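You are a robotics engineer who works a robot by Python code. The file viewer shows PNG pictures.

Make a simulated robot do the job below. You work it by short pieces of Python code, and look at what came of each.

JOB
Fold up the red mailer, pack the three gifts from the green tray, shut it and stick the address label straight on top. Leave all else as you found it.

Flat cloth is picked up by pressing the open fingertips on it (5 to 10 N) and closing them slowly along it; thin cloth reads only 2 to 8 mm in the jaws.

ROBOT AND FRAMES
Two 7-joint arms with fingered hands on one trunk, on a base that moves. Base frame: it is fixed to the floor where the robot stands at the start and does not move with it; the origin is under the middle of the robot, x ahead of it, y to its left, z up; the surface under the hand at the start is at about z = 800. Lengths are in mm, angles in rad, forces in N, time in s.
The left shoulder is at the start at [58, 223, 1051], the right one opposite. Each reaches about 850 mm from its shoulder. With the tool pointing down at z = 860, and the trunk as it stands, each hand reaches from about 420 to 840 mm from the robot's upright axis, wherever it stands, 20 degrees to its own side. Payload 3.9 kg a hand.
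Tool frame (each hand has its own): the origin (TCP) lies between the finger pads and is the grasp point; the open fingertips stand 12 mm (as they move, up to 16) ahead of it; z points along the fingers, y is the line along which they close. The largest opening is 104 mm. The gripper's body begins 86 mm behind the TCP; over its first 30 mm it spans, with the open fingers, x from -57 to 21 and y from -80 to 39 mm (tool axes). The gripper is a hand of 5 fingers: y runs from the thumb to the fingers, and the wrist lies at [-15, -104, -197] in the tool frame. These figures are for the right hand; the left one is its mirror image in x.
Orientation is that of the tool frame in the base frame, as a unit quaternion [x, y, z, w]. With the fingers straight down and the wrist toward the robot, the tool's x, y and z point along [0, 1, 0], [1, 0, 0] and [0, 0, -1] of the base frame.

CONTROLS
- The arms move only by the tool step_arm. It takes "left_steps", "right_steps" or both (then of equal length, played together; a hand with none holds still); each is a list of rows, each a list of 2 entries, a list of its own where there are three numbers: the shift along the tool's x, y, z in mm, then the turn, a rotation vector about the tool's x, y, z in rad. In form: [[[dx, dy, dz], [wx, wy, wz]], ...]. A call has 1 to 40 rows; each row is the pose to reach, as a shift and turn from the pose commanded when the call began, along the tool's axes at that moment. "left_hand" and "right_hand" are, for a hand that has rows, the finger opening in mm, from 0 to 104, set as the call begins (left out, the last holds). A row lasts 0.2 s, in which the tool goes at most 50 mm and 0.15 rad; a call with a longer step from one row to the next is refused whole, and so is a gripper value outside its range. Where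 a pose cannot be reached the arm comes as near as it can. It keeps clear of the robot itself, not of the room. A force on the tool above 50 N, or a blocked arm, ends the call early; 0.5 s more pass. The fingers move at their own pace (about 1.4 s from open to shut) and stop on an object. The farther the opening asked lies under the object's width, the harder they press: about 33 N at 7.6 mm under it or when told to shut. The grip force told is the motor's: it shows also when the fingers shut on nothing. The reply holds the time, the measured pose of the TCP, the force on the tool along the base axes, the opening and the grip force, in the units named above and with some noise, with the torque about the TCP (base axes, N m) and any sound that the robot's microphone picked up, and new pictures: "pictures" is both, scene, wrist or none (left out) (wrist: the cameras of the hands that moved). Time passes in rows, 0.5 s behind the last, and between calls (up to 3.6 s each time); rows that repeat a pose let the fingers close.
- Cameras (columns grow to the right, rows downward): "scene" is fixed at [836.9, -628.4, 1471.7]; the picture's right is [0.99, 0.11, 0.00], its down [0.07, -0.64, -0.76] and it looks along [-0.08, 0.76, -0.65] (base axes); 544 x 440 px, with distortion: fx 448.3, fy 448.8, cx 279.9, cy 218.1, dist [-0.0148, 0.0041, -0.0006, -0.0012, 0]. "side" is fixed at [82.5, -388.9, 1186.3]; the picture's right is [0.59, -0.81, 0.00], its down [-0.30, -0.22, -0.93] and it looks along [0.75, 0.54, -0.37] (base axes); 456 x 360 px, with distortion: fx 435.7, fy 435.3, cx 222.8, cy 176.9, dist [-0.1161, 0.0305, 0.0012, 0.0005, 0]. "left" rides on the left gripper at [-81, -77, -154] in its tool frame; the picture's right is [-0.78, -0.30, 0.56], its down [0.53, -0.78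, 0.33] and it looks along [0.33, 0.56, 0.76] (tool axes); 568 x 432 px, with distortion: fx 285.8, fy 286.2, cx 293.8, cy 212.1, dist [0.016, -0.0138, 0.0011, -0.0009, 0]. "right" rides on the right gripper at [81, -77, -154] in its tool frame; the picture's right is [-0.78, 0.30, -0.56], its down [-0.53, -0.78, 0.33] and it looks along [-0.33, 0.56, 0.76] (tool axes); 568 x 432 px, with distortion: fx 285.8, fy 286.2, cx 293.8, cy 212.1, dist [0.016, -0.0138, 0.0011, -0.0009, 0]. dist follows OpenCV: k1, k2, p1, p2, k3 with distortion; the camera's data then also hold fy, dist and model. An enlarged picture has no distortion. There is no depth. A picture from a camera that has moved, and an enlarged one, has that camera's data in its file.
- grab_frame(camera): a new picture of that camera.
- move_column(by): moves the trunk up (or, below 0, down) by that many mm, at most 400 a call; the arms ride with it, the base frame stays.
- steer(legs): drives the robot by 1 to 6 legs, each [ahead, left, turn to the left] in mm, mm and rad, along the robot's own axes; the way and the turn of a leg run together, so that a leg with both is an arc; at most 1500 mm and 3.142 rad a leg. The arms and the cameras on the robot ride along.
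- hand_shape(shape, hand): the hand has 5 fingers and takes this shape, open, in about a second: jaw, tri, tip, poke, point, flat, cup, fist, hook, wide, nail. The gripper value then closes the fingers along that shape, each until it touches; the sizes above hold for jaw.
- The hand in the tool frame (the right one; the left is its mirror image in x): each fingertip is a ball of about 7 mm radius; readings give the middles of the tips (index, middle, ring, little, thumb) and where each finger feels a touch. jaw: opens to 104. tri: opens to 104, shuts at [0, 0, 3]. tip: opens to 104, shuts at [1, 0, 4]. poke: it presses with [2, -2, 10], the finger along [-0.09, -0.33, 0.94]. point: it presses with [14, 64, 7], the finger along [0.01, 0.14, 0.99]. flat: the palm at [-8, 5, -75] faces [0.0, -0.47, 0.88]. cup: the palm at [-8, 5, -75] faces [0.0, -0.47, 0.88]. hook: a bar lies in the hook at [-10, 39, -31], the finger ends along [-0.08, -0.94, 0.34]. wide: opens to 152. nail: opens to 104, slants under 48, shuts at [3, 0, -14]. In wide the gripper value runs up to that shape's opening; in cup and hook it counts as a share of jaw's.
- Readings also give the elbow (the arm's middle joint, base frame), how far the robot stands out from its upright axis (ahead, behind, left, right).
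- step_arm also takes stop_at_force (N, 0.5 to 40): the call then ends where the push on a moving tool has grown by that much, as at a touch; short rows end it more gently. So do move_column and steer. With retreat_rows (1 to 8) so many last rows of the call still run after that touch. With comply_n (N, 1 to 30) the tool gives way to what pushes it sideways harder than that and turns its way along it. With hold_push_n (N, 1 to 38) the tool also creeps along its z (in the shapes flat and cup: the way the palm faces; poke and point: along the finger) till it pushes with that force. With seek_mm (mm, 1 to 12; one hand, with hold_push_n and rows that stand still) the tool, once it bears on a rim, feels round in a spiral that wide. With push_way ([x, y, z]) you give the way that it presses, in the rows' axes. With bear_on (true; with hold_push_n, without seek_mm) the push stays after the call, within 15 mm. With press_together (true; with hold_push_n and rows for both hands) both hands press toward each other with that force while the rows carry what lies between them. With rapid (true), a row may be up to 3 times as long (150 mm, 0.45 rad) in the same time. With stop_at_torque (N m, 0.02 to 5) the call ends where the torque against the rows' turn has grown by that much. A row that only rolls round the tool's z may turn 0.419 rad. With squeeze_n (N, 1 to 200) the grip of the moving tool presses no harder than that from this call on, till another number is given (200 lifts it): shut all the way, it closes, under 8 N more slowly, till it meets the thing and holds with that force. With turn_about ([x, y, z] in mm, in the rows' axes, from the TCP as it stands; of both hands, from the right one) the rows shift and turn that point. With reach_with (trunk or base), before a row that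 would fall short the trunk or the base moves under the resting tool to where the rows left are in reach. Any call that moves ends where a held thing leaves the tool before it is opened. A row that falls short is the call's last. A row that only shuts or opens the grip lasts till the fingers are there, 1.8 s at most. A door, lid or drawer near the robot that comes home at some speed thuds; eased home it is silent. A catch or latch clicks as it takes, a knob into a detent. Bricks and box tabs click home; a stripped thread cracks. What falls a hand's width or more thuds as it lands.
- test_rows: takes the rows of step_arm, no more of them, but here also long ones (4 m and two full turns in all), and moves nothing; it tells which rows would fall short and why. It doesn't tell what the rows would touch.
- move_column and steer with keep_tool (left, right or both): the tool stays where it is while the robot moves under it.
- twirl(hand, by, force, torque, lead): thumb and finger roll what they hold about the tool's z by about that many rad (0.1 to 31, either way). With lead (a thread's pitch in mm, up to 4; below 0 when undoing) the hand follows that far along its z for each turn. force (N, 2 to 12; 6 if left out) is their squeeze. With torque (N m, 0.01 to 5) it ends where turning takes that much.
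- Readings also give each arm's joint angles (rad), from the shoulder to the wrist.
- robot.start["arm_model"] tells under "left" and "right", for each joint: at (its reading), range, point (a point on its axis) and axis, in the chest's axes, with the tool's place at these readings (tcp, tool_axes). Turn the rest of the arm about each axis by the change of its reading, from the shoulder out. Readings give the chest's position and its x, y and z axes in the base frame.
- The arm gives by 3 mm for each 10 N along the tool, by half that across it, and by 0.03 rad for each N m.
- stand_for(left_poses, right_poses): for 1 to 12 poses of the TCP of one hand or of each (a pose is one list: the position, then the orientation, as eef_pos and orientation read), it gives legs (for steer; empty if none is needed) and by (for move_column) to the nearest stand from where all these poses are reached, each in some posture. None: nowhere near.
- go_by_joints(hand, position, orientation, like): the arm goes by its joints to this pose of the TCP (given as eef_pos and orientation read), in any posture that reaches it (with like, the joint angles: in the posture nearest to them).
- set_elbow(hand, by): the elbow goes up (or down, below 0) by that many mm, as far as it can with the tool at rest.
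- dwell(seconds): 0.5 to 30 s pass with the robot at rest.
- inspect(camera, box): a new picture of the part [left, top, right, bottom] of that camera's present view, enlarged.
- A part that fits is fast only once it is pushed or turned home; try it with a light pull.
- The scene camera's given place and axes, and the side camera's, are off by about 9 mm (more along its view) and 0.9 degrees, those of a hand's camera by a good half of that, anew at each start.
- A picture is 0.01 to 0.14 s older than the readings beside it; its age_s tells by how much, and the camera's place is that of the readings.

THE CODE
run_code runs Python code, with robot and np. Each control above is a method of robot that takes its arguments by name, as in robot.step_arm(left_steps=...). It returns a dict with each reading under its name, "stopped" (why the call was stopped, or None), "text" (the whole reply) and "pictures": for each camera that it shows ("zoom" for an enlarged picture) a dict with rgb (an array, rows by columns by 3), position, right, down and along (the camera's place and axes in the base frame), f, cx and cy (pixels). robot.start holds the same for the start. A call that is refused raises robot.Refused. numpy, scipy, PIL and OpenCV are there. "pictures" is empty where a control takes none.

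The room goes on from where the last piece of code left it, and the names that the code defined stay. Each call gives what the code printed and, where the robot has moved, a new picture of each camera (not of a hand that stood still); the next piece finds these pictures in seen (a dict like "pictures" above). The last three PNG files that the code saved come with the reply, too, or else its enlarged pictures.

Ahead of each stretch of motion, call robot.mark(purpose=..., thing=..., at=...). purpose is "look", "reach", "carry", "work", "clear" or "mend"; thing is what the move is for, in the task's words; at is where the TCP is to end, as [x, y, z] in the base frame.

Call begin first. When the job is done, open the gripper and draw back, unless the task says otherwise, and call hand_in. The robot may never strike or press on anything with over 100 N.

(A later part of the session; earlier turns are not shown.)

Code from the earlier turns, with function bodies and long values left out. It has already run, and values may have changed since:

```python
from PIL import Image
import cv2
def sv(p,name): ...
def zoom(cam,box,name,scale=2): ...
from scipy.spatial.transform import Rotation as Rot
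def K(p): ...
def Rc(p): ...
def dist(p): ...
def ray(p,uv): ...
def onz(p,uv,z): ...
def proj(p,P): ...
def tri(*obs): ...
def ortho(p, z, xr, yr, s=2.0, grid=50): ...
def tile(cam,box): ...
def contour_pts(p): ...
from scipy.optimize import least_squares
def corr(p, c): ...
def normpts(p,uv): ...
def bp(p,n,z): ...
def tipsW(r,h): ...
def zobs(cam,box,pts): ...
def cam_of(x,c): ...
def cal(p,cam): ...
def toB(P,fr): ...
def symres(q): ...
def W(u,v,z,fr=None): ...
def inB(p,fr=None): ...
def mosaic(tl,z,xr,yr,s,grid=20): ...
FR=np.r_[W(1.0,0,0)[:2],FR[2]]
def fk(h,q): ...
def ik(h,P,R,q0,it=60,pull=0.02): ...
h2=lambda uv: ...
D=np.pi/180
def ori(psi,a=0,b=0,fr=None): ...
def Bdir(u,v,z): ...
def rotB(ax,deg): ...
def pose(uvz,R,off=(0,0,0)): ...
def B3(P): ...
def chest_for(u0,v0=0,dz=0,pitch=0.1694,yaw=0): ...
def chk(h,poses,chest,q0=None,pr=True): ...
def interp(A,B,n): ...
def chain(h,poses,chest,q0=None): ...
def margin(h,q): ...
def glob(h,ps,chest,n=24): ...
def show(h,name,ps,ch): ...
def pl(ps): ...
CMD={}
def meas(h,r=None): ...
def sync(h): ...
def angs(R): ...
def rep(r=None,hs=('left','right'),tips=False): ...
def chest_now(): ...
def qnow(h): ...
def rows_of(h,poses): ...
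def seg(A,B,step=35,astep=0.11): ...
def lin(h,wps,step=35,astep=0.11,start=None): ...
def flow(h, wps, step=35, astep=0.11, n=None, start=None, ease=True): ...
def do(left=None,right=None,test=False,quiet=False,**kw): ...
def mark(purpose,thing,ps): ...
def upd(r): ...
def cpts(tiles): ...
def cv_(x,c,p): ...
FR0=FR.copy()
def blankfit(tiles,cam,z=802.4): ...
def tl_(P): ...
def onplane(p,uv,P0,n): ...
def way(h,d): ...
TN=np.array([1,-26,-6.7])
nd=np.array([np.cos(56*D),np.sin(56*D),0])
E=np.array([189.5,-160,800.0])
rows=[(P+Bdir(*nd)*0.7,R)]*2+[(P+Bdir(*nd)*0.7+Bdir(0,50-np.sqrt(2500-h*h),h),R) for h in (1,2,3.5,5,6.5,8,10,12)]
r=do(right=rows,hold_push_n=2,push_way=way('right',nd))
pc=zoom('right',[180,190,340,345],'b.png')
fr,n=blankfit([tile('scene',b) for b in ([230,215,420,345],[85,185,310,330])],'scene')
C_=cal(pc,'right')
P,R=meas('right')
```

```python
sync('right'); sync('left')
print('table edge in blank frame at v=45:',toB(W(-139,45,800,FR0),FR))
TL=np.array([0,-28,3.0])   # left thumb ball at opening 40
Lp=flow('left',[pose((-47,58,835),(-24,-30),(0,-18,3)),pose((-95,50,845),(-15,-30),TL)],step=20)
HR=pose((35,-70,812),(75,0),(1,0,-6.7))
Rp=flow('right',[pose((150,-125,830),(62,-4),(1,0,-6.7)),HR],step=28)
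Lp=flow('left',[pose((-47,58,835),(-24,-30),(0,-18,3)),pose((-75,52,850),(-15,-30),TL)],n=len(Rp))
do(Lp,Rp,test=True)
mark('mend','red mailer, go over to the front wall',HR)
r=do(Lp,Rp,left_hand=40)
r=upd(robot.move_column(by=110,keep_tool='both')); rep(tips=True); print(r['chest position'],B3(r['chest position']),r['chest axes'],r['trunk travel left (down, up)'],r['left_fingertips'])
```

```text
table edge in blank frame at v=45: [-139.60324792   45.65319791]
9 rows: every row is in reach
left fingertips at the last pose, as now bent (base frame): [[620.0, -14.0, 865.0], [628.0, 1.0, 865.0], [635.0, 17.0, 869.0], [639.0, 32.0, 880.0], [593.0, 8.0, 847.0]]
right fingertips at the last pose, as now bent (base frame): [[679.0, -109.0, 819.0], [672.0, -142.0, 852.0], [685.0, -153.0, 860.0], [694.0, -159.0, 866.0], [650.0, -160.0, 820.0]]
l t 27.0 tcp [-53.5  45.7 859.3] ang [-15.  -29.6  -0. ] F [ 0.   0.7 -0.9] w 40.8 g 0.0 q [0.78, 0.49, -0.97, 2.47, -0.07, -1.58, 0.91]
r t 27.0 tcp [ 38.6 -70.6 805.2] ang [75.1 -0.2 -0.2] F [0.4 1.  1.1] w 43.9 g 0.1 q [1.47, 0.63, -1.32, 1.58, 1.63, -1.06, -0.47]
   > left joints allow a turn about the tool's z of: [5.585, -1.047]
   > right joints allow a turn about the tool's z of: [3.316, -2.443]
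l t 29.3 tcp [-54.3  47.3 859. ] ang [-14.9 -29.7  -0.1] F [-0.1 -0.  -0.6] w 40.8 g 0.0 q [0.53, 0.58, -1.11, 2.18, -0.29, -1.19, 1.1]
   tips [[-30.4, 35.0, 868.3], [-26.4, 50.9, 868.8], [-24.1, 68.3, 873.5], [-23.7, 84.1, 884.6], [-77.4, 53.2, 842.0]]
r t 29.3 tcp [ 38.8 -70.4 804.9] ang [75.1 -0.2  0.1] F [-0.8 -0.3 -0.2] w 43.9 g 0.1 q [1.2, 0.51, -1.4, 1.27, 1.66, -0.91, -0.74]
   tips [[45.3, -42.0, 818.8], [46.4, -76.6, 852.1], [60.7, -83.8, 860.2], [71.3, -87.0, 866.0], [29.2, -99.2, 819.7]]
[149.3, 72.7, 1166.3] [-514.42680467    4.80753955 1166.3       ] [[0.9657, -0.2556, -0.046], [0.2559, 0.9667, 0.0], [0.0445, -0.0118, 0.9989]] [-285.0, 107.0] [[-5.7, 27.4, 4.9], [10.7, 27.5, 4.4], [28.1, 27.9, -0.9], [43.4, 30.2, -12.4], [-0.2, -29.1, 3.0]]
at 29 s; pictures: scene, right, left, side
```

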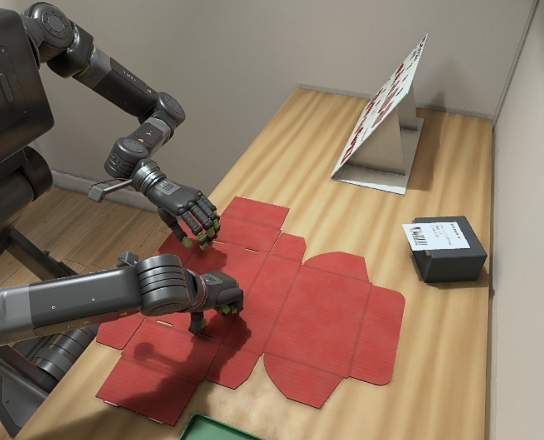

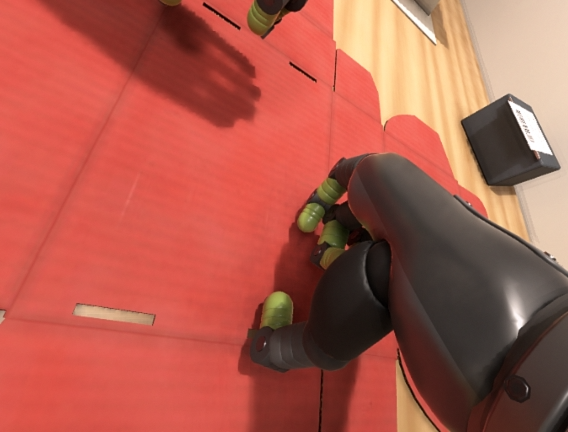

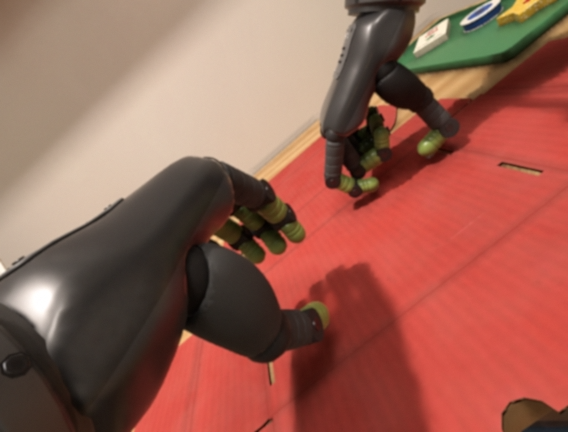

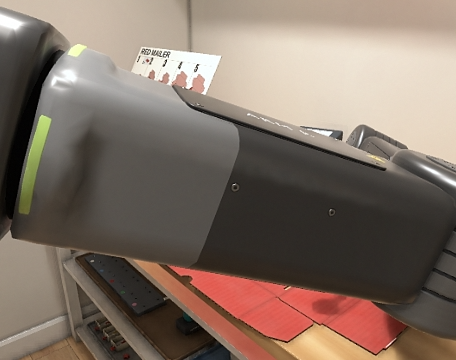

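```python
sync('right'); sync('left')
TL=np.array([0,-28.7,3.0])
t=pose((38,-70,803.5),(75,0),(1,0,-6.7))
mark('work','red mailer, hold the base down',t)
r=do(right=lin('right',[t],step=4),hold_push_n=8,bear_on=True); rep(hs=['right'],tips=True)
wp=[pose((-135,48,828),(-10,-33),TL),pose((-168,46,805),(-8,-35),TL),pose((-168,45,785),(-8,-35),TL),pose((-152,45,783),(-8,-35),TL)]
Lp=flow('left',wp,step=16)
do(Lp,test=True)
mark('reach','red mailer, front wall',wp[-1])
r=do(Lp); rep(hs=['left'],tips=True)
p=zoom('left',[250,240,390,370],'a.png')
p=zoom('side',[170,255,280,340],'b.png')
```

```text
r t 30.5 tcp [ 38.9 -69.6 795.4] ang [75.   0.  -0.4] F [-2.9 -2.2 15.1] w 43.9 g 0.0 q [1.19, 0.49, -1.4, 1.25, 1.65, -0.9, -0.75]
   > right_still pressing with: 8
   > right_touch: [[4.2, 24.8, -7.1], -, -, -, [-2.2, -24.3, -7.5]]
   > right joints allow a turn about the tool's z of: [3.316, -0.873]
r t 30.5 tcp [ 38.9 -69.6 795.4] ang [75.   0.  -0.4] F [-2.9 -2.2 15.1] w 43.9 g 0.0 q [1.19, 0.49, -1.4, 1.25, 1.65, -0.9, -0.75]
   tips [[45.6, -42.1, 809.9], [46.2, -75.6, 842.7], [60.5, -82.8, 851.0], [71.1, -85.9, 856.8], [30.8, -97.8, 810.4]]
   > right_still pressing with: 8
   > right_touch: [[4.2, 24.8, -7.1], -, -, -, [-2.2, -24.3, -7.5]]
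   > right joints allow a turn about the tool's z of: [3.316, -0.873]
11 rows: every row is in reach
left fingertips at the last pose, as now bent (base frame): [[551.0, -1.0, 814.0], [558.0, 15.0, 814.0], [563.0, 31.0, 817.0], [563.0, 48.0, 828.0], [510.0, 22.0, 782.0]]
l t 33.7 tcp [-130.1   39.7  800.6] ang [ -8.1 -34.8   0.2] F [ 0.  -0.4  0.1] w 40.8 g 0.0 q [0.26, 0.52, -1.24, 2.15, -0.82, -1.26, 1.31]
   > right_still pressing with: 8
   > right_touch: [[5.4, 25.8, -6.6], -, -, -, [-2.6, -24.4, -6.9]]
   > left joints allow a turn about the tool's z of: [2.443, -1.222]
l t 33.7 tcp [-130.1   39.7  800.6] ang [ -8.1 -34.8   0.2] F [ 0.  -0.4  0.1] w 40.8 g 0.0 q [0.26, 0.52, -1.24, 2.15, -0.82, -1.26, 1.31]
   tips [[-105.9, 30.5, 812.2], [-103.8, 46.8, 812.7], [-104.1, 64.4, 817.3], [-106.6, 80.2, 828.1], [-152.2, 42.6, 781.5]]
   > right_still pressing with: 8
   > right_touch: [[5.4, 25.8, -6.6], -, -, -, [-2.6, -24.4, -6.9]]
   > left joints allow a turn about the tool's z of: [2.443, -1.222]
at 34 s; pictures: scene, right, left, side, a.png, b.png
```

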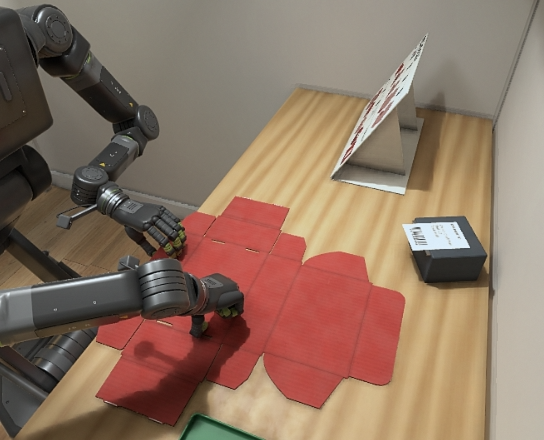

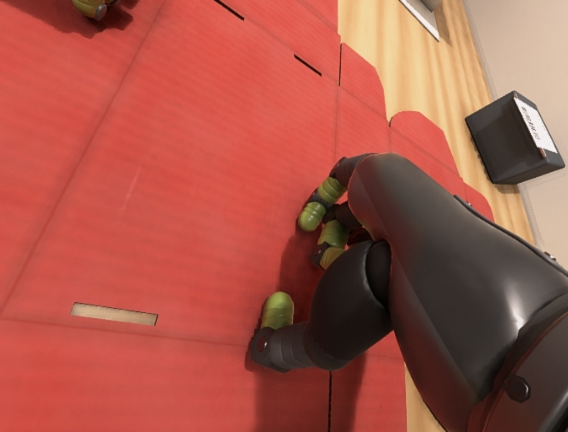

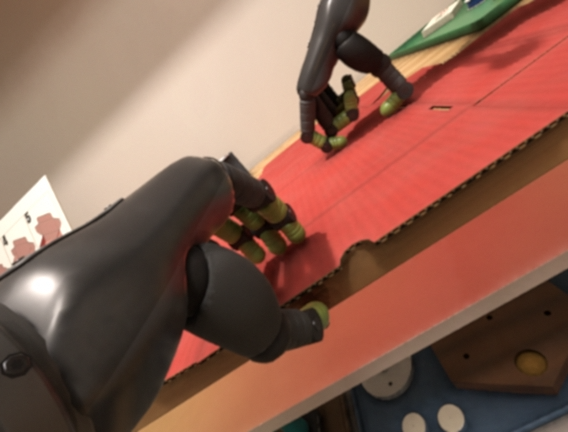

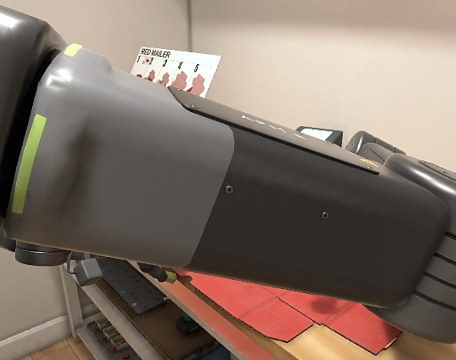

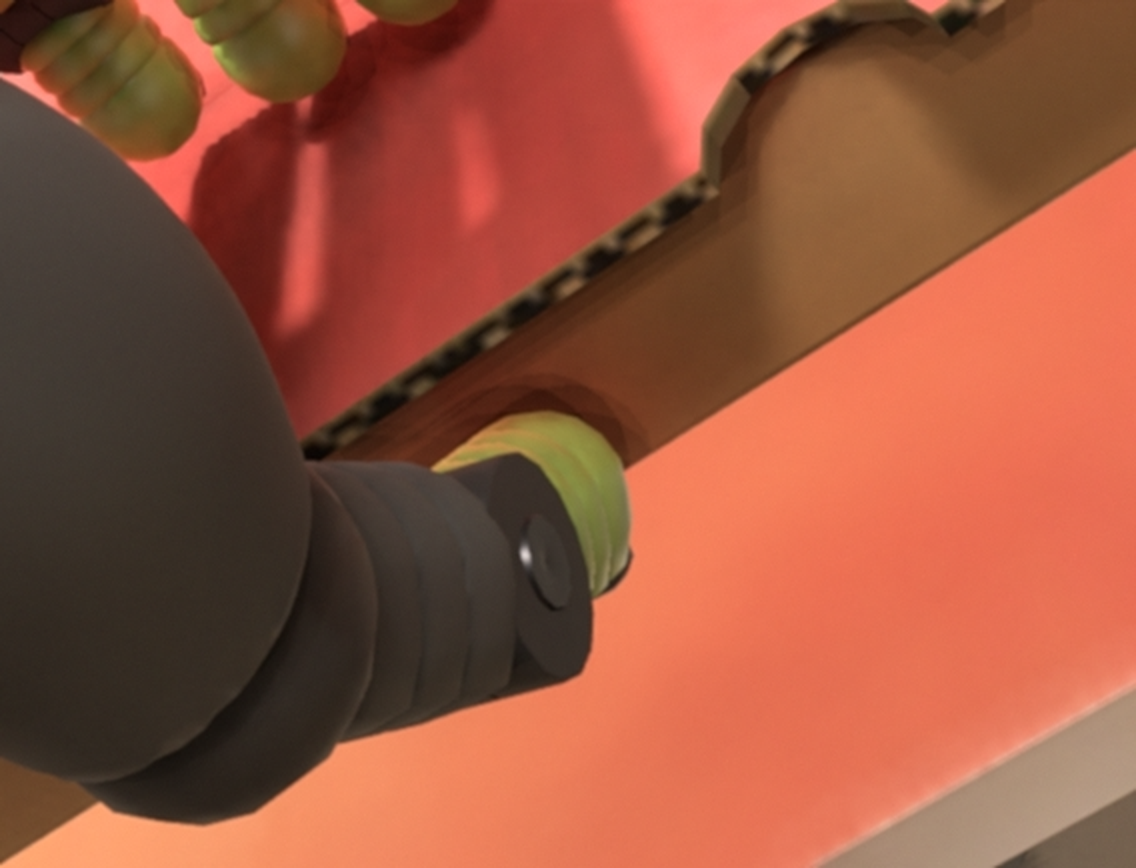

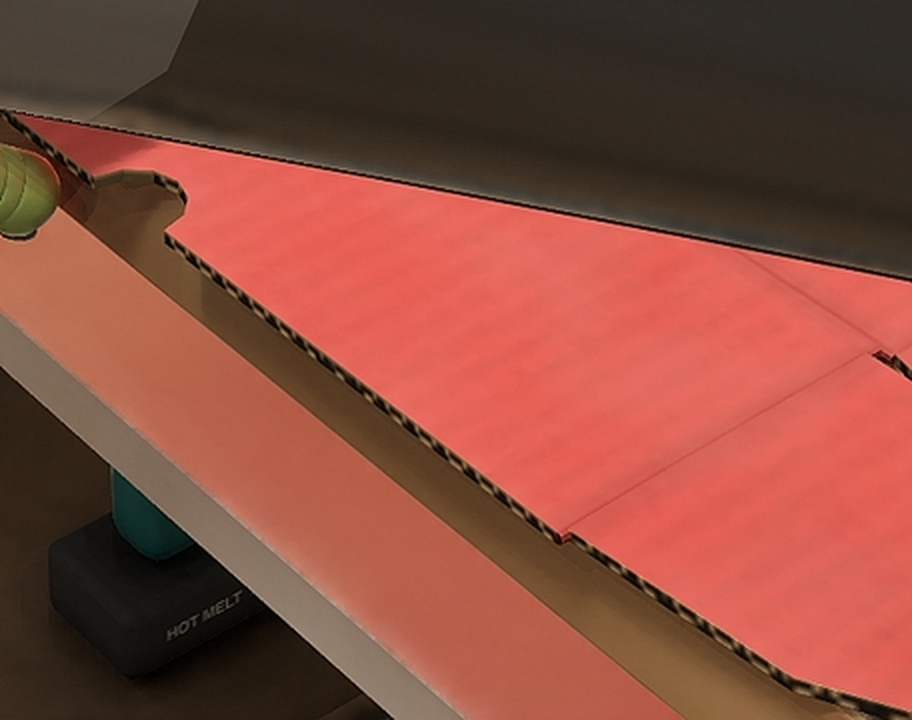

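```python
ZH=801.4
def fwall(al,r,off): # point at radius r, off outside the front wall folded by al
    a=al*D; return (-76.3-r*np.cos(a)-off*np.sin(a), ZH+r*np.sin(a)-off*np.cos(a))
pts=[(-151.5,787,-35),(-151,793,-35),(-150.3,800,-35),(-148,807,-35),(-145,814,-35),(-141,822,-35),(-135.5,831,-35)]
for al in np.arange(45,111,8.125): pts.append(fwall(al,63-(al-45)/65*3,9.7)+(-35+(al-45)/65*20,))
Lp=[pose((u,44,z),(-8+8*i/(len(pts)-1),a),TL) for i,(u,z,a) in enumerate(pts)]
do(Lp,test=True)
mark('work','red mailer, fold the front wall up',Lp[-1])
r=do(Lp+[Lp[-1]]*2); rep(hs=['left'],tips=True)
```

```text
16 rows: every row is in reach
left fingertips at the last pose, as now bent (base frame): [[646.0, -19.0, 874.0], [650.0, -2.0, 874.0], [654.0, 14.0, 878.0], [655.0, 29.0, 890.0], [595.0, 0.0, 860.0]]
l t 37.6 tcp [-39.   44.1 870.4] ang [ -0.1 -15.1   0.2] F [-4.5  3.2 -1.8] w 38.4 g 0.1 q [0.57, 0.3, -0.92, 2.07, -0.14, -1.62, 0.94]
   > left_mean force: [-3.34, 4.37, -2.13]
   > left_touch: [-, -, -, -, [-1.2, -21.3, 1.8]]
   > right_mean force: [2.9, -2.18, 7.12]
   > right_still pressing with: 8
   > right_touch: [[4.3, 24.0, -8.4], -, -, -, [0.9, -28.7, -8.1]]
   > left joints allow a turn about the tool's z of: [4.538, -0.873]
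l t 37.6 tcp [-39.   44.1 870.4] ang [ -0.1 -15.1   0.2] F [-4.5  3.2 -1.8] w 38.4 g 0.1 q [0.57, 0.3, -0.92, 2.07, -0.14, -1.62, 0.94]
   tips [[-11.2, 38.3, 872.8], [-11.3, 54.7, 873.4], [-12.2, 72.1, 878.6], [-13.0, 87.4, 890.4], [-64.9, 43.4, 860.2]]
   > left_mean force: [-3.34, 4.37, -2.13]
   > left_touch: [-, -, -, -, [-1.2, -21.3, 1.8]]
   > right_mean force: [2.9, -2.18, 7.12]
   > right_still pressing with: 8
   > right_touch: [[4.3, 24.0, -8.4], -, -, -, [0.9, -28.7, -8.1]]
   > left joints allow a turn about the tool's z of: [4.538, -0.873]
at 38 s; pictures: scene, right, left, side
```

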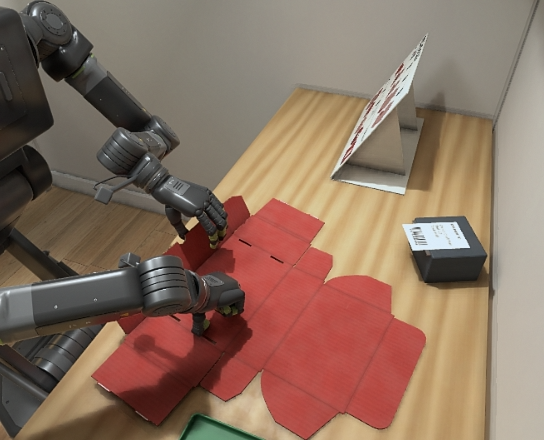

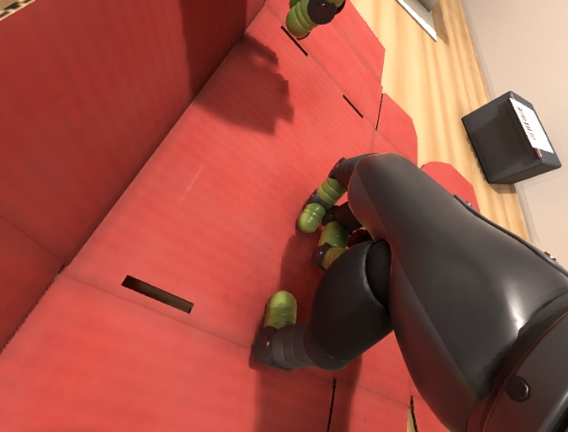

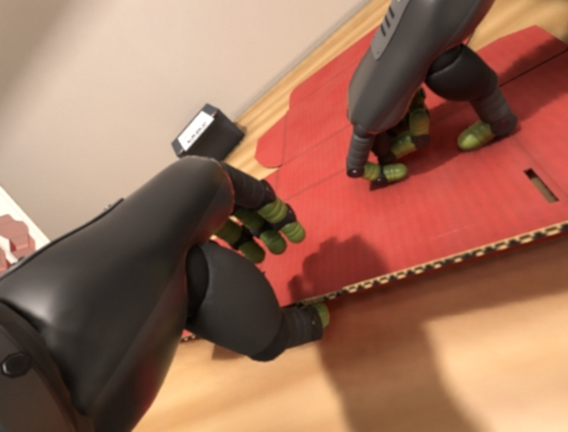

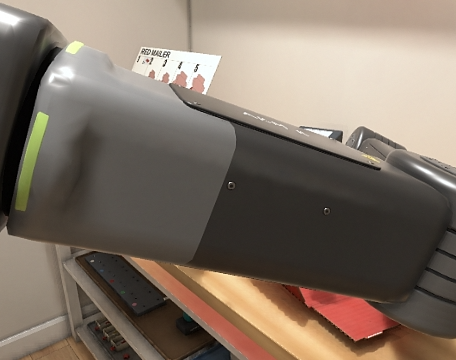

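```python
TH=2.6
arc=lambda cu,cv,r,a0,a1,n=5:[(cu+r*np.cos(a*D),cv+r*np.sin(a*D)) for a in np.linspace(a0,a1,n)]
PAN={}
def addp(name,par,p0,ax,poly): PAN[name]=dict(par=par,p0=np.array(list(p0)+[0.]),ax=np.array(list(ax)+[0.]),poly=np.array(poly,float))
addp('base',None,(0,0),(0,0),[(-76.3,-120.7),(76.3,-120.7),(76.3,120.7),(-76.3,120.7)])
addp('front','base',(-76.3,0),(0,1),[(-76.3,-118),(-76.3,118),(-151.3,118),(-151.3,10.5),(-141,5),(-141,-5),(-151.3,-10.5),(-151.3,-118)])
addp('back','base',(76.3,0),(0,-1),[(76.3,-118),(151.8,-118),(151.8,118),(76.3,118)])
addp('lid','back',(151.3,0),(0,-1),[(151.3,-110),(301,-110),(301,110),(151.3,110)])
addp('tuck','lid',(300.3,0),(0,-1),[(300.3,-105)]+arc(347.3,-83,22,-90,0)+arc(347.3,83,22,0,90)+[(300.3,105)])
for s,n_ in ((1,'L'),(-1,'R')):
    m=np.array([1,s])
    ear=np.array([(79,117.3),(79,185.5),(83.5,190),(133.7,190),(146,165),(149.3,117.3)])
    addp('eb'+n_,'back',(0,s*117.3),(s,0),ear*m); addp('ef'+n_,'front',(0,s*117.3),(s,0),ear*m*[-1,1])
    addp('dust'+n_,'lid',(0,s*109.7),(s,0),np.array([(154,109.7),(155.7,120),(161.5,133.3),(170.3,144),(182.3,155),(197.3,165),(217,176),(270.7,176),(294,109.7)])*m)
    addp('out'+n_,'base',(0,s*120.7),(s,0),np.array([(-77.6,120.7),(77.6,120.7),(77.6,196.5),(-77.6,196.5)])*m)
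    addp('str'+n_,'out'+n_,(0,s*196),(s,0),np.array([(-73.6,196),(73.6,196),(73.4,202.5),(-73.4,202.5)])*m)
    addp('inn'+n_,'str'+n_,(0,s*202.5),(s,0),np.array([(-73.4,202.5),(73.4,202.5),(70.7,275.5),(55,275.5),(53,278.5),(28,278.5),(26,275.5),(-26,275.5),(-28,278.5),(-53,278.5),(-55,275.5),(-70.7,275.5)])*m)
ANG={k:0. for k in PAN if k!='base'}
ANG.update(x=FR[0],y=FR[1],th=FR[2]/D,z=801.2,pitch=0.,roll=0.)
def frames(A):
    T={}; Rb=(Rot.from_euler('z',A['th']*D)*Rot.from_euler('y',A['pitch']*D)*Rot.from_euler('x',A['roll']*D)).as_matrix(); T['base']=(Rb,np.array([A['x'],A['y'],A['z']]))
    for k,p in PAN.items():
        if k=='base': continue
        Rp,tp=T[p['par']]; Rk=Rot.from_rotvec(p['ax']*A[k]*D).as_matrix(); T[k]=(Rp@Rk,tp+Rp@(p['p0']-Rk@p['p0']))
    return T
def ppt(T,k,u,v,w=0): return T[k][0]@np.array([u,v,w])+T[k][1]
def edges(A,campos):
    T=frames(A); out=[]
    for k,p in PAN.items():
        R,t=T[k]; c=R@np.r_[p['poly'].mean(0),0]+t; sg=np.sign((campos-c)@R[:,2])
        Pw=np.c_[p['poly'],np.full(len(p['poly']),sg*TH/2)]@R.T+t; out.append((k,Pw))
    for s in (1,-1):
        for q in (1,-1): out.append(('slot',np.array([ppt(T,'base',q*a,s*b,TH/2) for a,b in [(24.7,112),(56.3,112),(56.3,116.6),(24.7,116.6)]])))
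    return out
def overlay(p,A=None,scale=2,col=(0,255,255)):
    A=ANG if A is None else A
    im=cv2.resize(p['rgb'],None,fx=scale,fy=scale,interpolation=cv2.INTER_CUBIC)
    for k,Pw in edges(A,p['position']):
        Q=np.vstack([np.linspace(a,b,8) for a,b in zip(Pw,np.roll(Pw,-1,0))])
        c=(Q-p['position'])@Rc(p).T; ok=(c[:,2]>20)&(np.hypot(c[:,0],c[:,1])<1.6*c[:,2])
        if ok.sum()<2: continue
        uv=(proj(p,Q)+.5)*scale-.5
        for i in range(len(Q)-1):
            if ok[i] and ok[i+1]: cv2.line(im,tuple(np.round(uv[i]*8).astype(int).tolist()),tuple(np.round(uv[i+1]*8).astype(int).tolist()),col,1,cv2.LINE_AA,3)
    return im
def segs_n(A,p):
    a=[];b=[]
    for k,Pw in edges(A,p['position']): a.append(Pw); b.append(np.roll(Pw,-1,0))
    a=(np.vstack(a)-p['position'])@Rc(p).T; b=(np.vstack(b)-p['position'])@Rc(p).T
    return a,b
def icp(views,free,A=None,thrs=(25,15,8,5,3,2),extra=None,prior=0.02):
    # views: (calibrated camera, normalised contour points); distances in mm at the edge
    A=dict(ANG if A is None else A); A0=dict(A)
    for thr in thrs:
        M=[]
        for p,n in views:
            a,b=segs_n(A,p); d=np.c_[n,np.ones(len(n))]; d/=np.linalg.norm(d,axis=1)[:,None]
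            e=b-a; de=d@e.T; da=d@a.T; ee=(e*e).sum(1); ae=(a*e).sum(1)
            t=np.clip((da*de-ae)/(ee-de**2+1e-9),0,1); Q=a[None]+t[...,None]*e[None]
            dd=np.linalg.norm(np.cross(Q,d[:,None]),axis=2); dd[Q[...,2]<10]=1e6
            j=dd.argmin(1); i=np.arange(len(n)); ok=dd[i,j]<thr; M.append((p,d[ok],j[ok],np.linalg.norm(Q[i,j],axis=1)[ok]))
        def res(x):
            B=dict(A); B.update(zip(free,x)); r=[]
            for p,d,j,rg in M:
                a,b=segs_n(B,p); N=np.cross(a[j],b[j]); N/=np.linalg.norm(N,axis=1)[:,None]; r.append((N*d).sum(1)*rg)
            if extra is not None: r.append(np.array(extra(B),float))
            r.append((np.array(x)-[A0[k] for k in free])*prior); return np.concatenate(r)
        o=least_squares(res,[A[k] for k in free],loss='soft_l1',f_scale=max(thr/5,.4),max_nfev=12); A.update(zip(free,map(float,o.x)))
    print('fit:',{k:round(A[k],1) for k in free},'pts',[len(m[1]) for m in M],'rms %.2f'%np.sqrt(np.mean(o.fun**2))); return A
def view(cam,box,sub=4):
    p=tile(cam,box); return cal(p,cam),cpts([p])[::sub]
def fitpts(obs,free,A=None):
    A=dict(ANG if A is None else A); A0=dict(A)
    def res(x):
        B=dict(A); B.update(zip(free,x)); T=frames(B); r=[]
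        for p,uv,k,q in obs:
            o,d=ray(p,uv); r.append(np.cross(ppt(T,k,*q)-o,d))
        return np.r_[np.concatenate(r),(np.array(x)-[A0[k] for k in free])*.01]
    o=least_squares(res,[A[k] for k in free]); A.update(zip(free,map(float,o.x)))
    print('pts fit:',{k:round(A[k],1) for k in free},np.round(np.linalg.norm(o.fun[:3*len(obs)].reshape(-1,3),axis=1),1)); return A
def setFR(): FR[:]=[ANG['x'],ANG['y'],ANG['th']*D]
def where(): print('blank in start frame',np.round(toB([ANG['x'],ANG['y']],FR0),1),'turn',round(ANG['th']-FR0[2]/D,1))
sc=cal(seen['scene'],'scene')
ANG['front']=95
ANG=fitpts([(sc,(275,198),'innL',(-70.7,275.5,1)),(sc,(324,223),'innL',(70.7,275.5,1)),(sc,(91,378),'innR',(-70.7,-275.5,1)),(sc,(159,426),'innR',(70.7,-275.5,1))],['x','y','th'])
V=[view('scene',[170,185,340,320]),view('scene',[240,260,440,440]),view('scene',[85,290,260,440]),view('right',[0,0,400,300])]
ANG=icp(V,['x','y','th','front','efL','efR'],thrs=(10,6,4,3,2)); where()
Image.fromarray(overlay(cal(tile('scene',[80,180,440,440]),'scene'))).save('a.png')
Image.fromarray(overlay(cal(seen['right'],'right'))).save('b.png')
Image.fromarray(overlay(cal(seen['left'],'left'))).save('c.png')
```

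```text
pts fit: {'x': 679.4, 'y': -60.2, 'th': -26.4} [9.3 3.9 4.  4.4]
fit: {'x': 681.1, 'y': -61.2, 'th': -26.8, 'front': 92.5, 'efL': -6.4, 'efR': -3.4} pts [172, 264, 106, 251] rms 1.04
blank in start frame [35.2  6.4] turn -11.8
at 38 s; pictures: a.png, b.png, c.png
```

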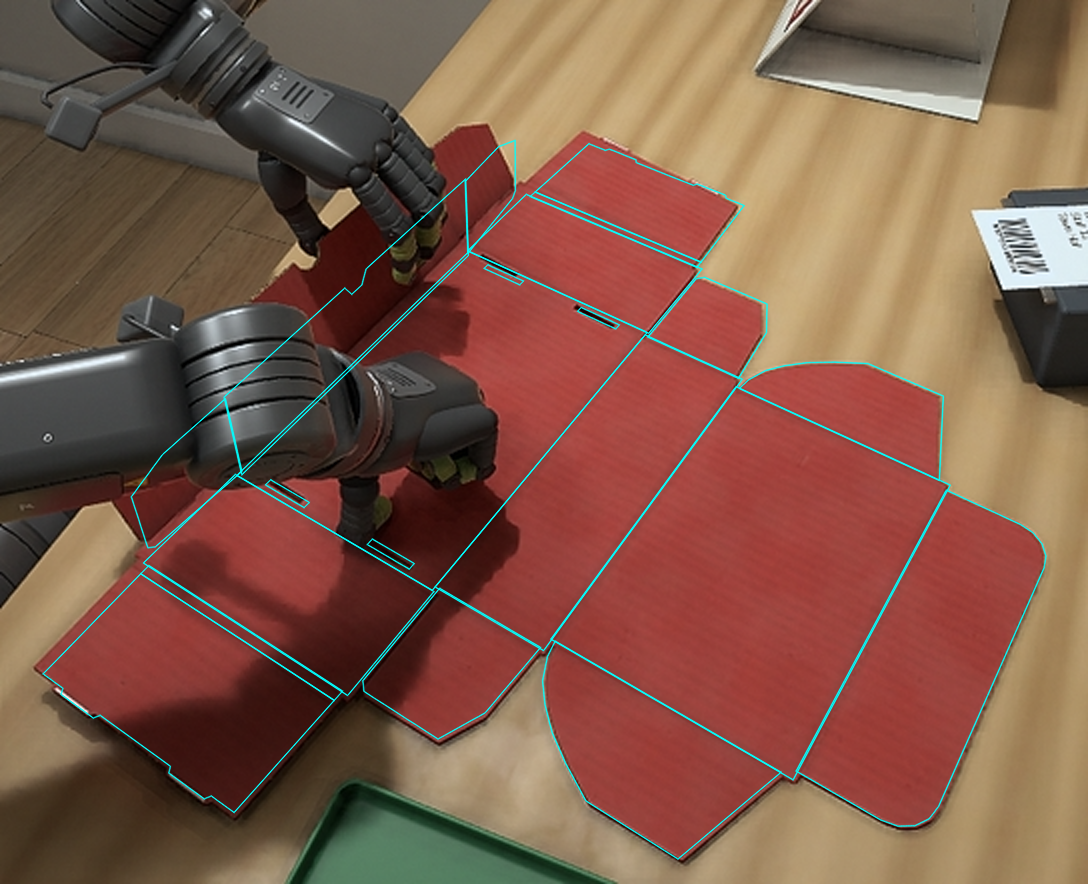

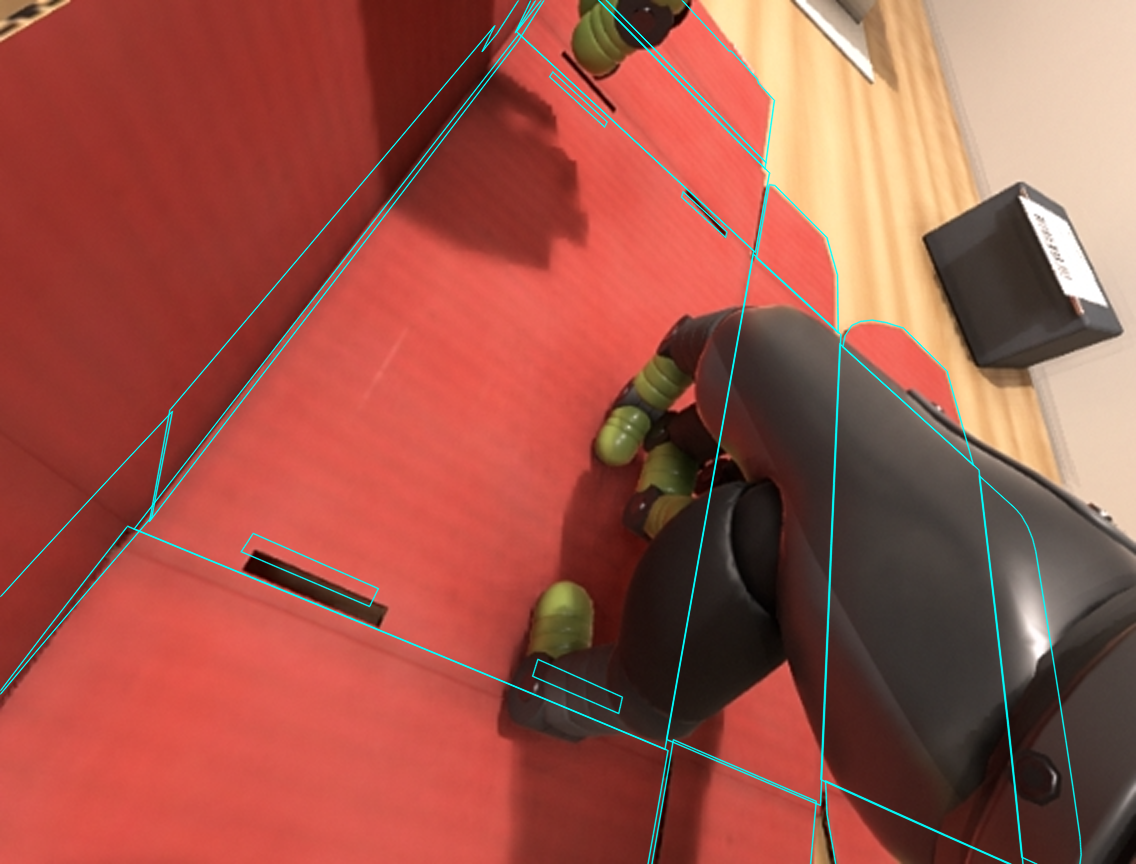

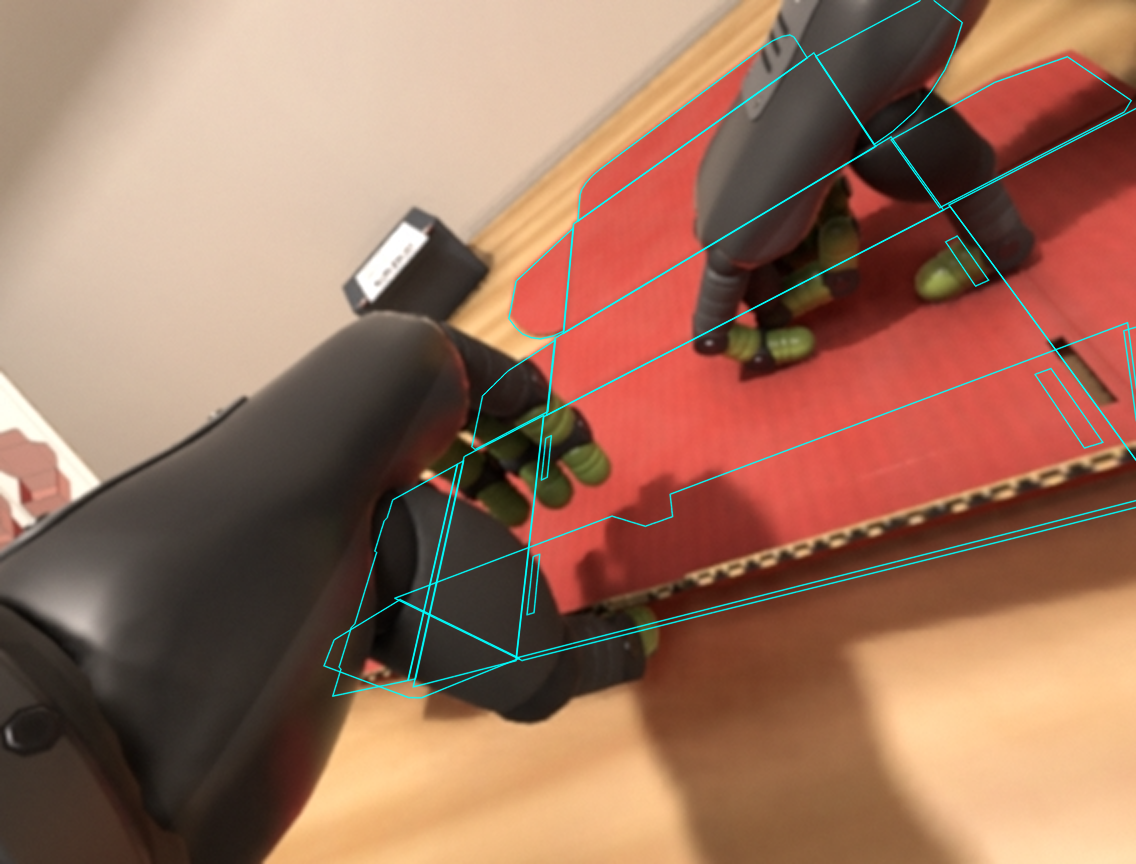

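```python
p1=cal(tile('scene',[80,180,440,440]),'scene'); pl_=cal(seen['left'],'left'); pr_=cal(seen['right'],'right')
A=dict(ANG); A.update(front=55,efL=0,efR=0,pitch=4,back=4,z=806)
obs=[(p1,h2((584,131)),'innL',(-70.7,275.5,1.3)),(p1,h2((35,668)),'innR',(-70.7,-275.5,1.3)),(p1,h2((235,818)),'innR',(70.7,-275.5,1.3)),(p1,h2((742,204)),'innL',(70.7,275.5,1.3)),(p1,h2((680,861)),'dustR',(270.7,-176,1.3)),(p1,h2((943,396)),'dustL',(270.7,176,1.3)),
(p1,h2((488,124)),'efL',(-133.7,190,1.3)),(p1,h2((458,126)),'efL',(-146,165,1.3)),(pr_,h2((253,551)),'base',(-56.3,-112,1.3)),(pl_,h2((1062,338)),'base',(-24.7,-116.6,1.3))]
A=fitpts(obs,['x','y','th','z','pitch','roll','back','front'],A)
V.append(view('left',[250,0,568,300]))
ANG=icp(V,['x','y','th','z','pitch','roll','back','front','efL','efR','lid'],A,thrs=(5,3,2,1.5)); where()
T=frames(ANG); print('corner heights',[round(ppt(T,'base',a,b)[2],1) for a,b in [(-76,-120),(-76,120),(76,120),(76,-120)]])
Image.fromarray(overlay(p1)).save('a.png')
Image.fromarray(overlay(pl_)).save('c.png')
setFR(); rep(tips=True)
```

```text
pts fit: {'x': 680.5, 'y': -65.3, 'th': -26.3, 'z': 810.1, 'pitch': 4.9, 'roll': 0.1, 'back': 4.9, 'front': 56.5} [0.7 0.8 1.1 0.9 0.8 0.9 1.  1.2 1.7 1.3]
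fit: {'x': 680.0, 'y': -65.4, 'th': -26.1, 'z': 810.1, 'pitch': 6.3, 'roll': -0.2, 'back': 6.2, 'front': 59.6, 'efL': -1.4, 'efR': 1.8, 'lid': 0.0} pts [278, 287, 162, 280, 208] rms 0.60
blank in start frame [35.2  2.1] turn -11.1
corner heights [np.float64(818.9), np.float64(818.0), np.float64(801.3), np.float64(802.2)]
l t 37.6 tcp [-80.5  27.8 870.4] ang [ 11.9 -15.1   0.2] F [-5.1  2.2 -1.8] w 38.4 g 0.1 q [0.57, 0.3, -0.92, 2.07, -0.14, -1.62, 0.94]
   tips [[-52.1, 27.9, 872.8], [-55.6, 44.0, 873.4], [-60.1, 60.8, 878.6], [-64.1, 75.6, 890.4], [-105.7, 21.8, 860.2]]
r t 37.6 tcp [ 21.5 -67.2 801.2] ang [86.9 -0.1 -0.2] F [ 2.8 -1.8  8.2] w 43.1 g 1.1 q [1.19, 0.49, -1.39, 1.25, 1.65, -0.91, -0.75]
   tips [[20.9, -39.1, 815.9], [29.6, -71.3, 849.6], [45.5, -75.3, 857.8], [57.5, -77.2, 864.3], [19.6, -96.4, 816.0]]
   > left_mean force: [-3.34, 4.37, -2.13]
   > left_touch: [-, -, -, -, [-1.2, -21.3, 1.8]]
   > right_mean force: [2.9, -2.18, 7.12]
   > right_still pressing with: 8
   > right_touch: [[4.3, 24.0, -8.4], -, -, -, [0.9, -28.7, -8.1]]
   > left joints allow a turn about the tool's z of: [4.538, -0.873]
at 38 s; pictures: a.png, c.png
```

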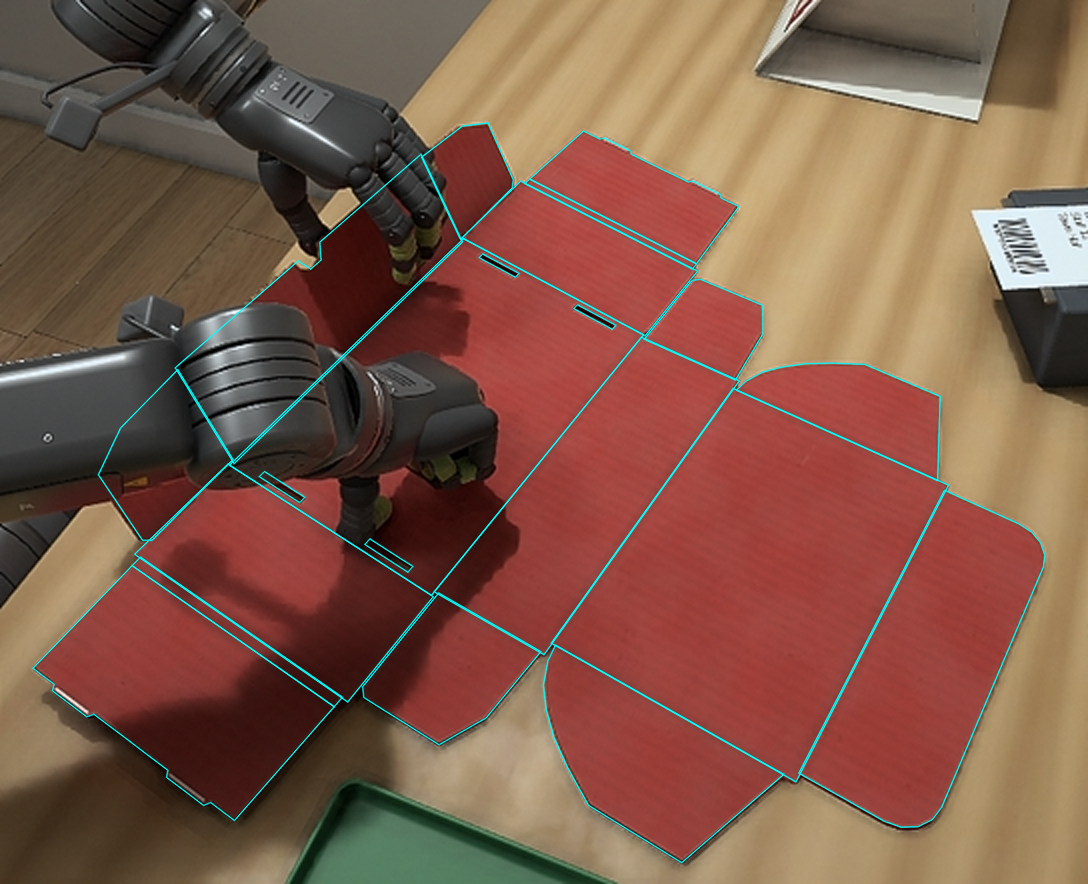

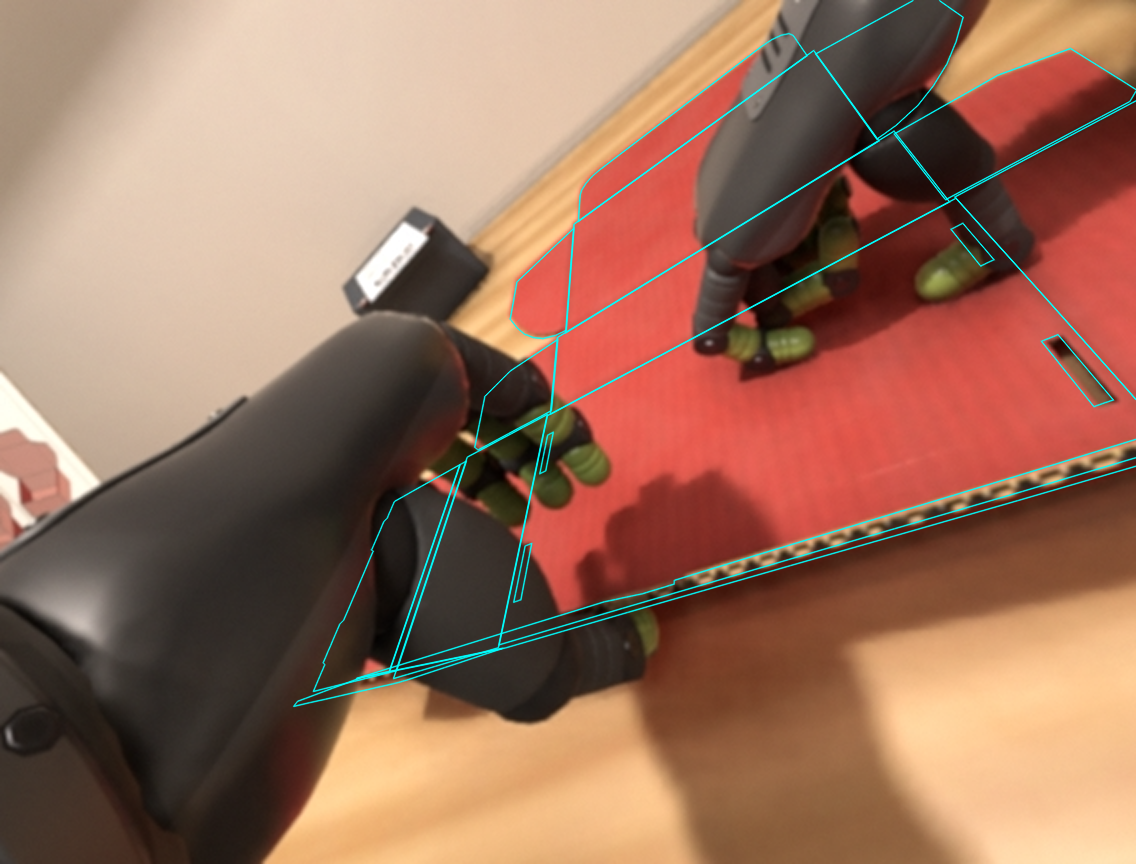

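```python
sync('left'); sync('right')
TL=np.array([0,-27.5,3.0])
Lp=flow('left',[pose((-107,24,844),(10,-18),TL)],step=6)
mark('mend','red mailer, settle the base',Lp[-1])
r=do(Lp)
sync('right')
r=do(right=[CMD['right']]*4,hold_push_n=24,bear_on=True); rep(hs=['right'],tips=True)
V=[view('scene',[170,185,340,320]),view('scene',[240,260,440,440]),view('scene',[85,290,260,440]),view('right',[0,0,400,300])]
A=dict(ANG); A.update(z=801.2,pitch=0,roll=0,back=0,front=65,efL=0,efR=0,lid=0)
A=icp(V,['x','y','th','front'],A,thrs=(8,5,3))
ANG=icp(V,['x','y','th','front','z','pitch','back'],A,thrs=(3,2)); where(); setFR(); rep(tips=True)
Image.fromarray(overlay(cal(tile('scene',[80,180,440,440]),'scene'))).save('a.png')
```

```text
l t 39.1 tcp [-80.   28.7 855.3] ang [ 10.1 -17.9   0. ] F [-2.5  1.3 -2. ] w 37.4 g 0.0 q [0.53, 0.34, -0.95, 2.07, -0.19, -1.52, 0.97]
   > left_touch: [-, -, -, -, [-2.0, -20.3, 0.4]]
   > right_still pressing with: 8
   > right_touch: [[5.2, 24.6, -8.1], -, -, -, [-1.8, -24.6, -7.1]]
   > left joints allow a turn about the tool's z of: [4.712, -1.047]
r t 40.3 tcp [ 20.2 -66.4 794.5] ang [86.5  0.1 -0.6] F [ 0.4 -3.7 23.5] w 43.5 g 0.7 q [1.18, 0.48, -1.39, 1.23, 1.64, -0.9, -0.76]
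   > left_mean force: [-1.0, 1.82, -3.04]
   > left_touch: [-, -, -, -, [-1.8, -22.9, -1.9]]
   > right_mean force: [-0.98, -3.24, 18.03]
   > right_still pressing with: 24
   > right_touch: [[4.8, 24.6, -8.1], -, -, -, [-1.9, -24.1, -7.9]]
   > right joints allow a turn about the tool's z of: [2.094, -0.873]
r t 40.3 tcp [ 20.2 -66.4 794.5] ang [86.5  0.1 -0.6] F [ 0.4 -3.7 23.5] w 43.5 g 0.7 q [1.18, 0.48, -1.39, 1.23, 1.64, -0.9, -0.76]
   tips [[19.7, -38.2, 809.1], [28.0, -70.4, 843.0], [43.8, -74.5, 851.3], [55.7, -76.4, 857.9], [18.6, -94.7, 809.4]]
   > left_mean force: [-1.0, 1.82, -3.04]
   > left_touch: [-, -, -, -, [-1.8, -22.9, -1.9]]
   > right_mean force: [-0.98, -3.24, 18.03]
   > right_still pressing with: 24
   > right_touch: [[4.8, 24.6, -8.1], -, -, -, [-1.9, -24.1, -7.9]]
   > right joints allow a turn about the tool's z of: [2.094, -0.873]
fit: {'x': 685.1, 'y': -68.1, 'th': -28.1, 'front': 57.5} pts [178, 102, 214, 178] rms 1.21
fit: {'x': 687.2, 'y': -68.8, 'th': -28.6, 'front': 54.3, 'z': 800.9, 'pitch': 0.3, 'back': 0.2} pts [273, 272, 208, 191] rms 0.69
blank in start frame [43.   0.7] turn -13.6
l t 40.3 tcp [-91.2  23.9 856.2] ang [ 12.7 -17.9   0. ] F [-1.7  0.4 -2.7] w 39.5 g 0.1 q [0.52, 0.34, -0.95, 2.07, -0.19, -1.51, 0.97]
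   tips [[-63.1, 24.4, 860.0], [-66.8, 40.4, 860.5], [-71.8, 57.1, 865.7], [-76.5, 71.7, 877.3], [-115.6, 17.8, 845.9]]
r t 40.3 tcp [ 15.2 -65.9 794.5] ang [89.   0.1 -0.6] F [ 0.5 -3.7 23.5] w 43.5 g 0.7 q [1.18, 0.48, -1.39, 1.23, 1.64, -0.9, -0.76]
   tips [[13.4, -37.8, 809.1], [23.1, -69.6, 843.0], [39.1, -73.0, 851.3], [51.1, -74.4, 857.9], [14.8, -94.2, 809.4]]
   > left_mean force: [-1.0, 1.82, -3.04]
   > left_touch: [-, -, -, -, [-1.8, -22.9, -1.9]]
   > right_mean force: [-0.98, -3.24, 18.03]
   > right_still pressing with: 24
   > right_touch: [[4.8, 24.6, -8.1], -, -, -, [-1.9, -24.1, -7.9]]
   > right joints allow a turn about the tool's z of: [2.094, -0.873]
at 40 s; pictures: scene, right, left, side, a.png
```

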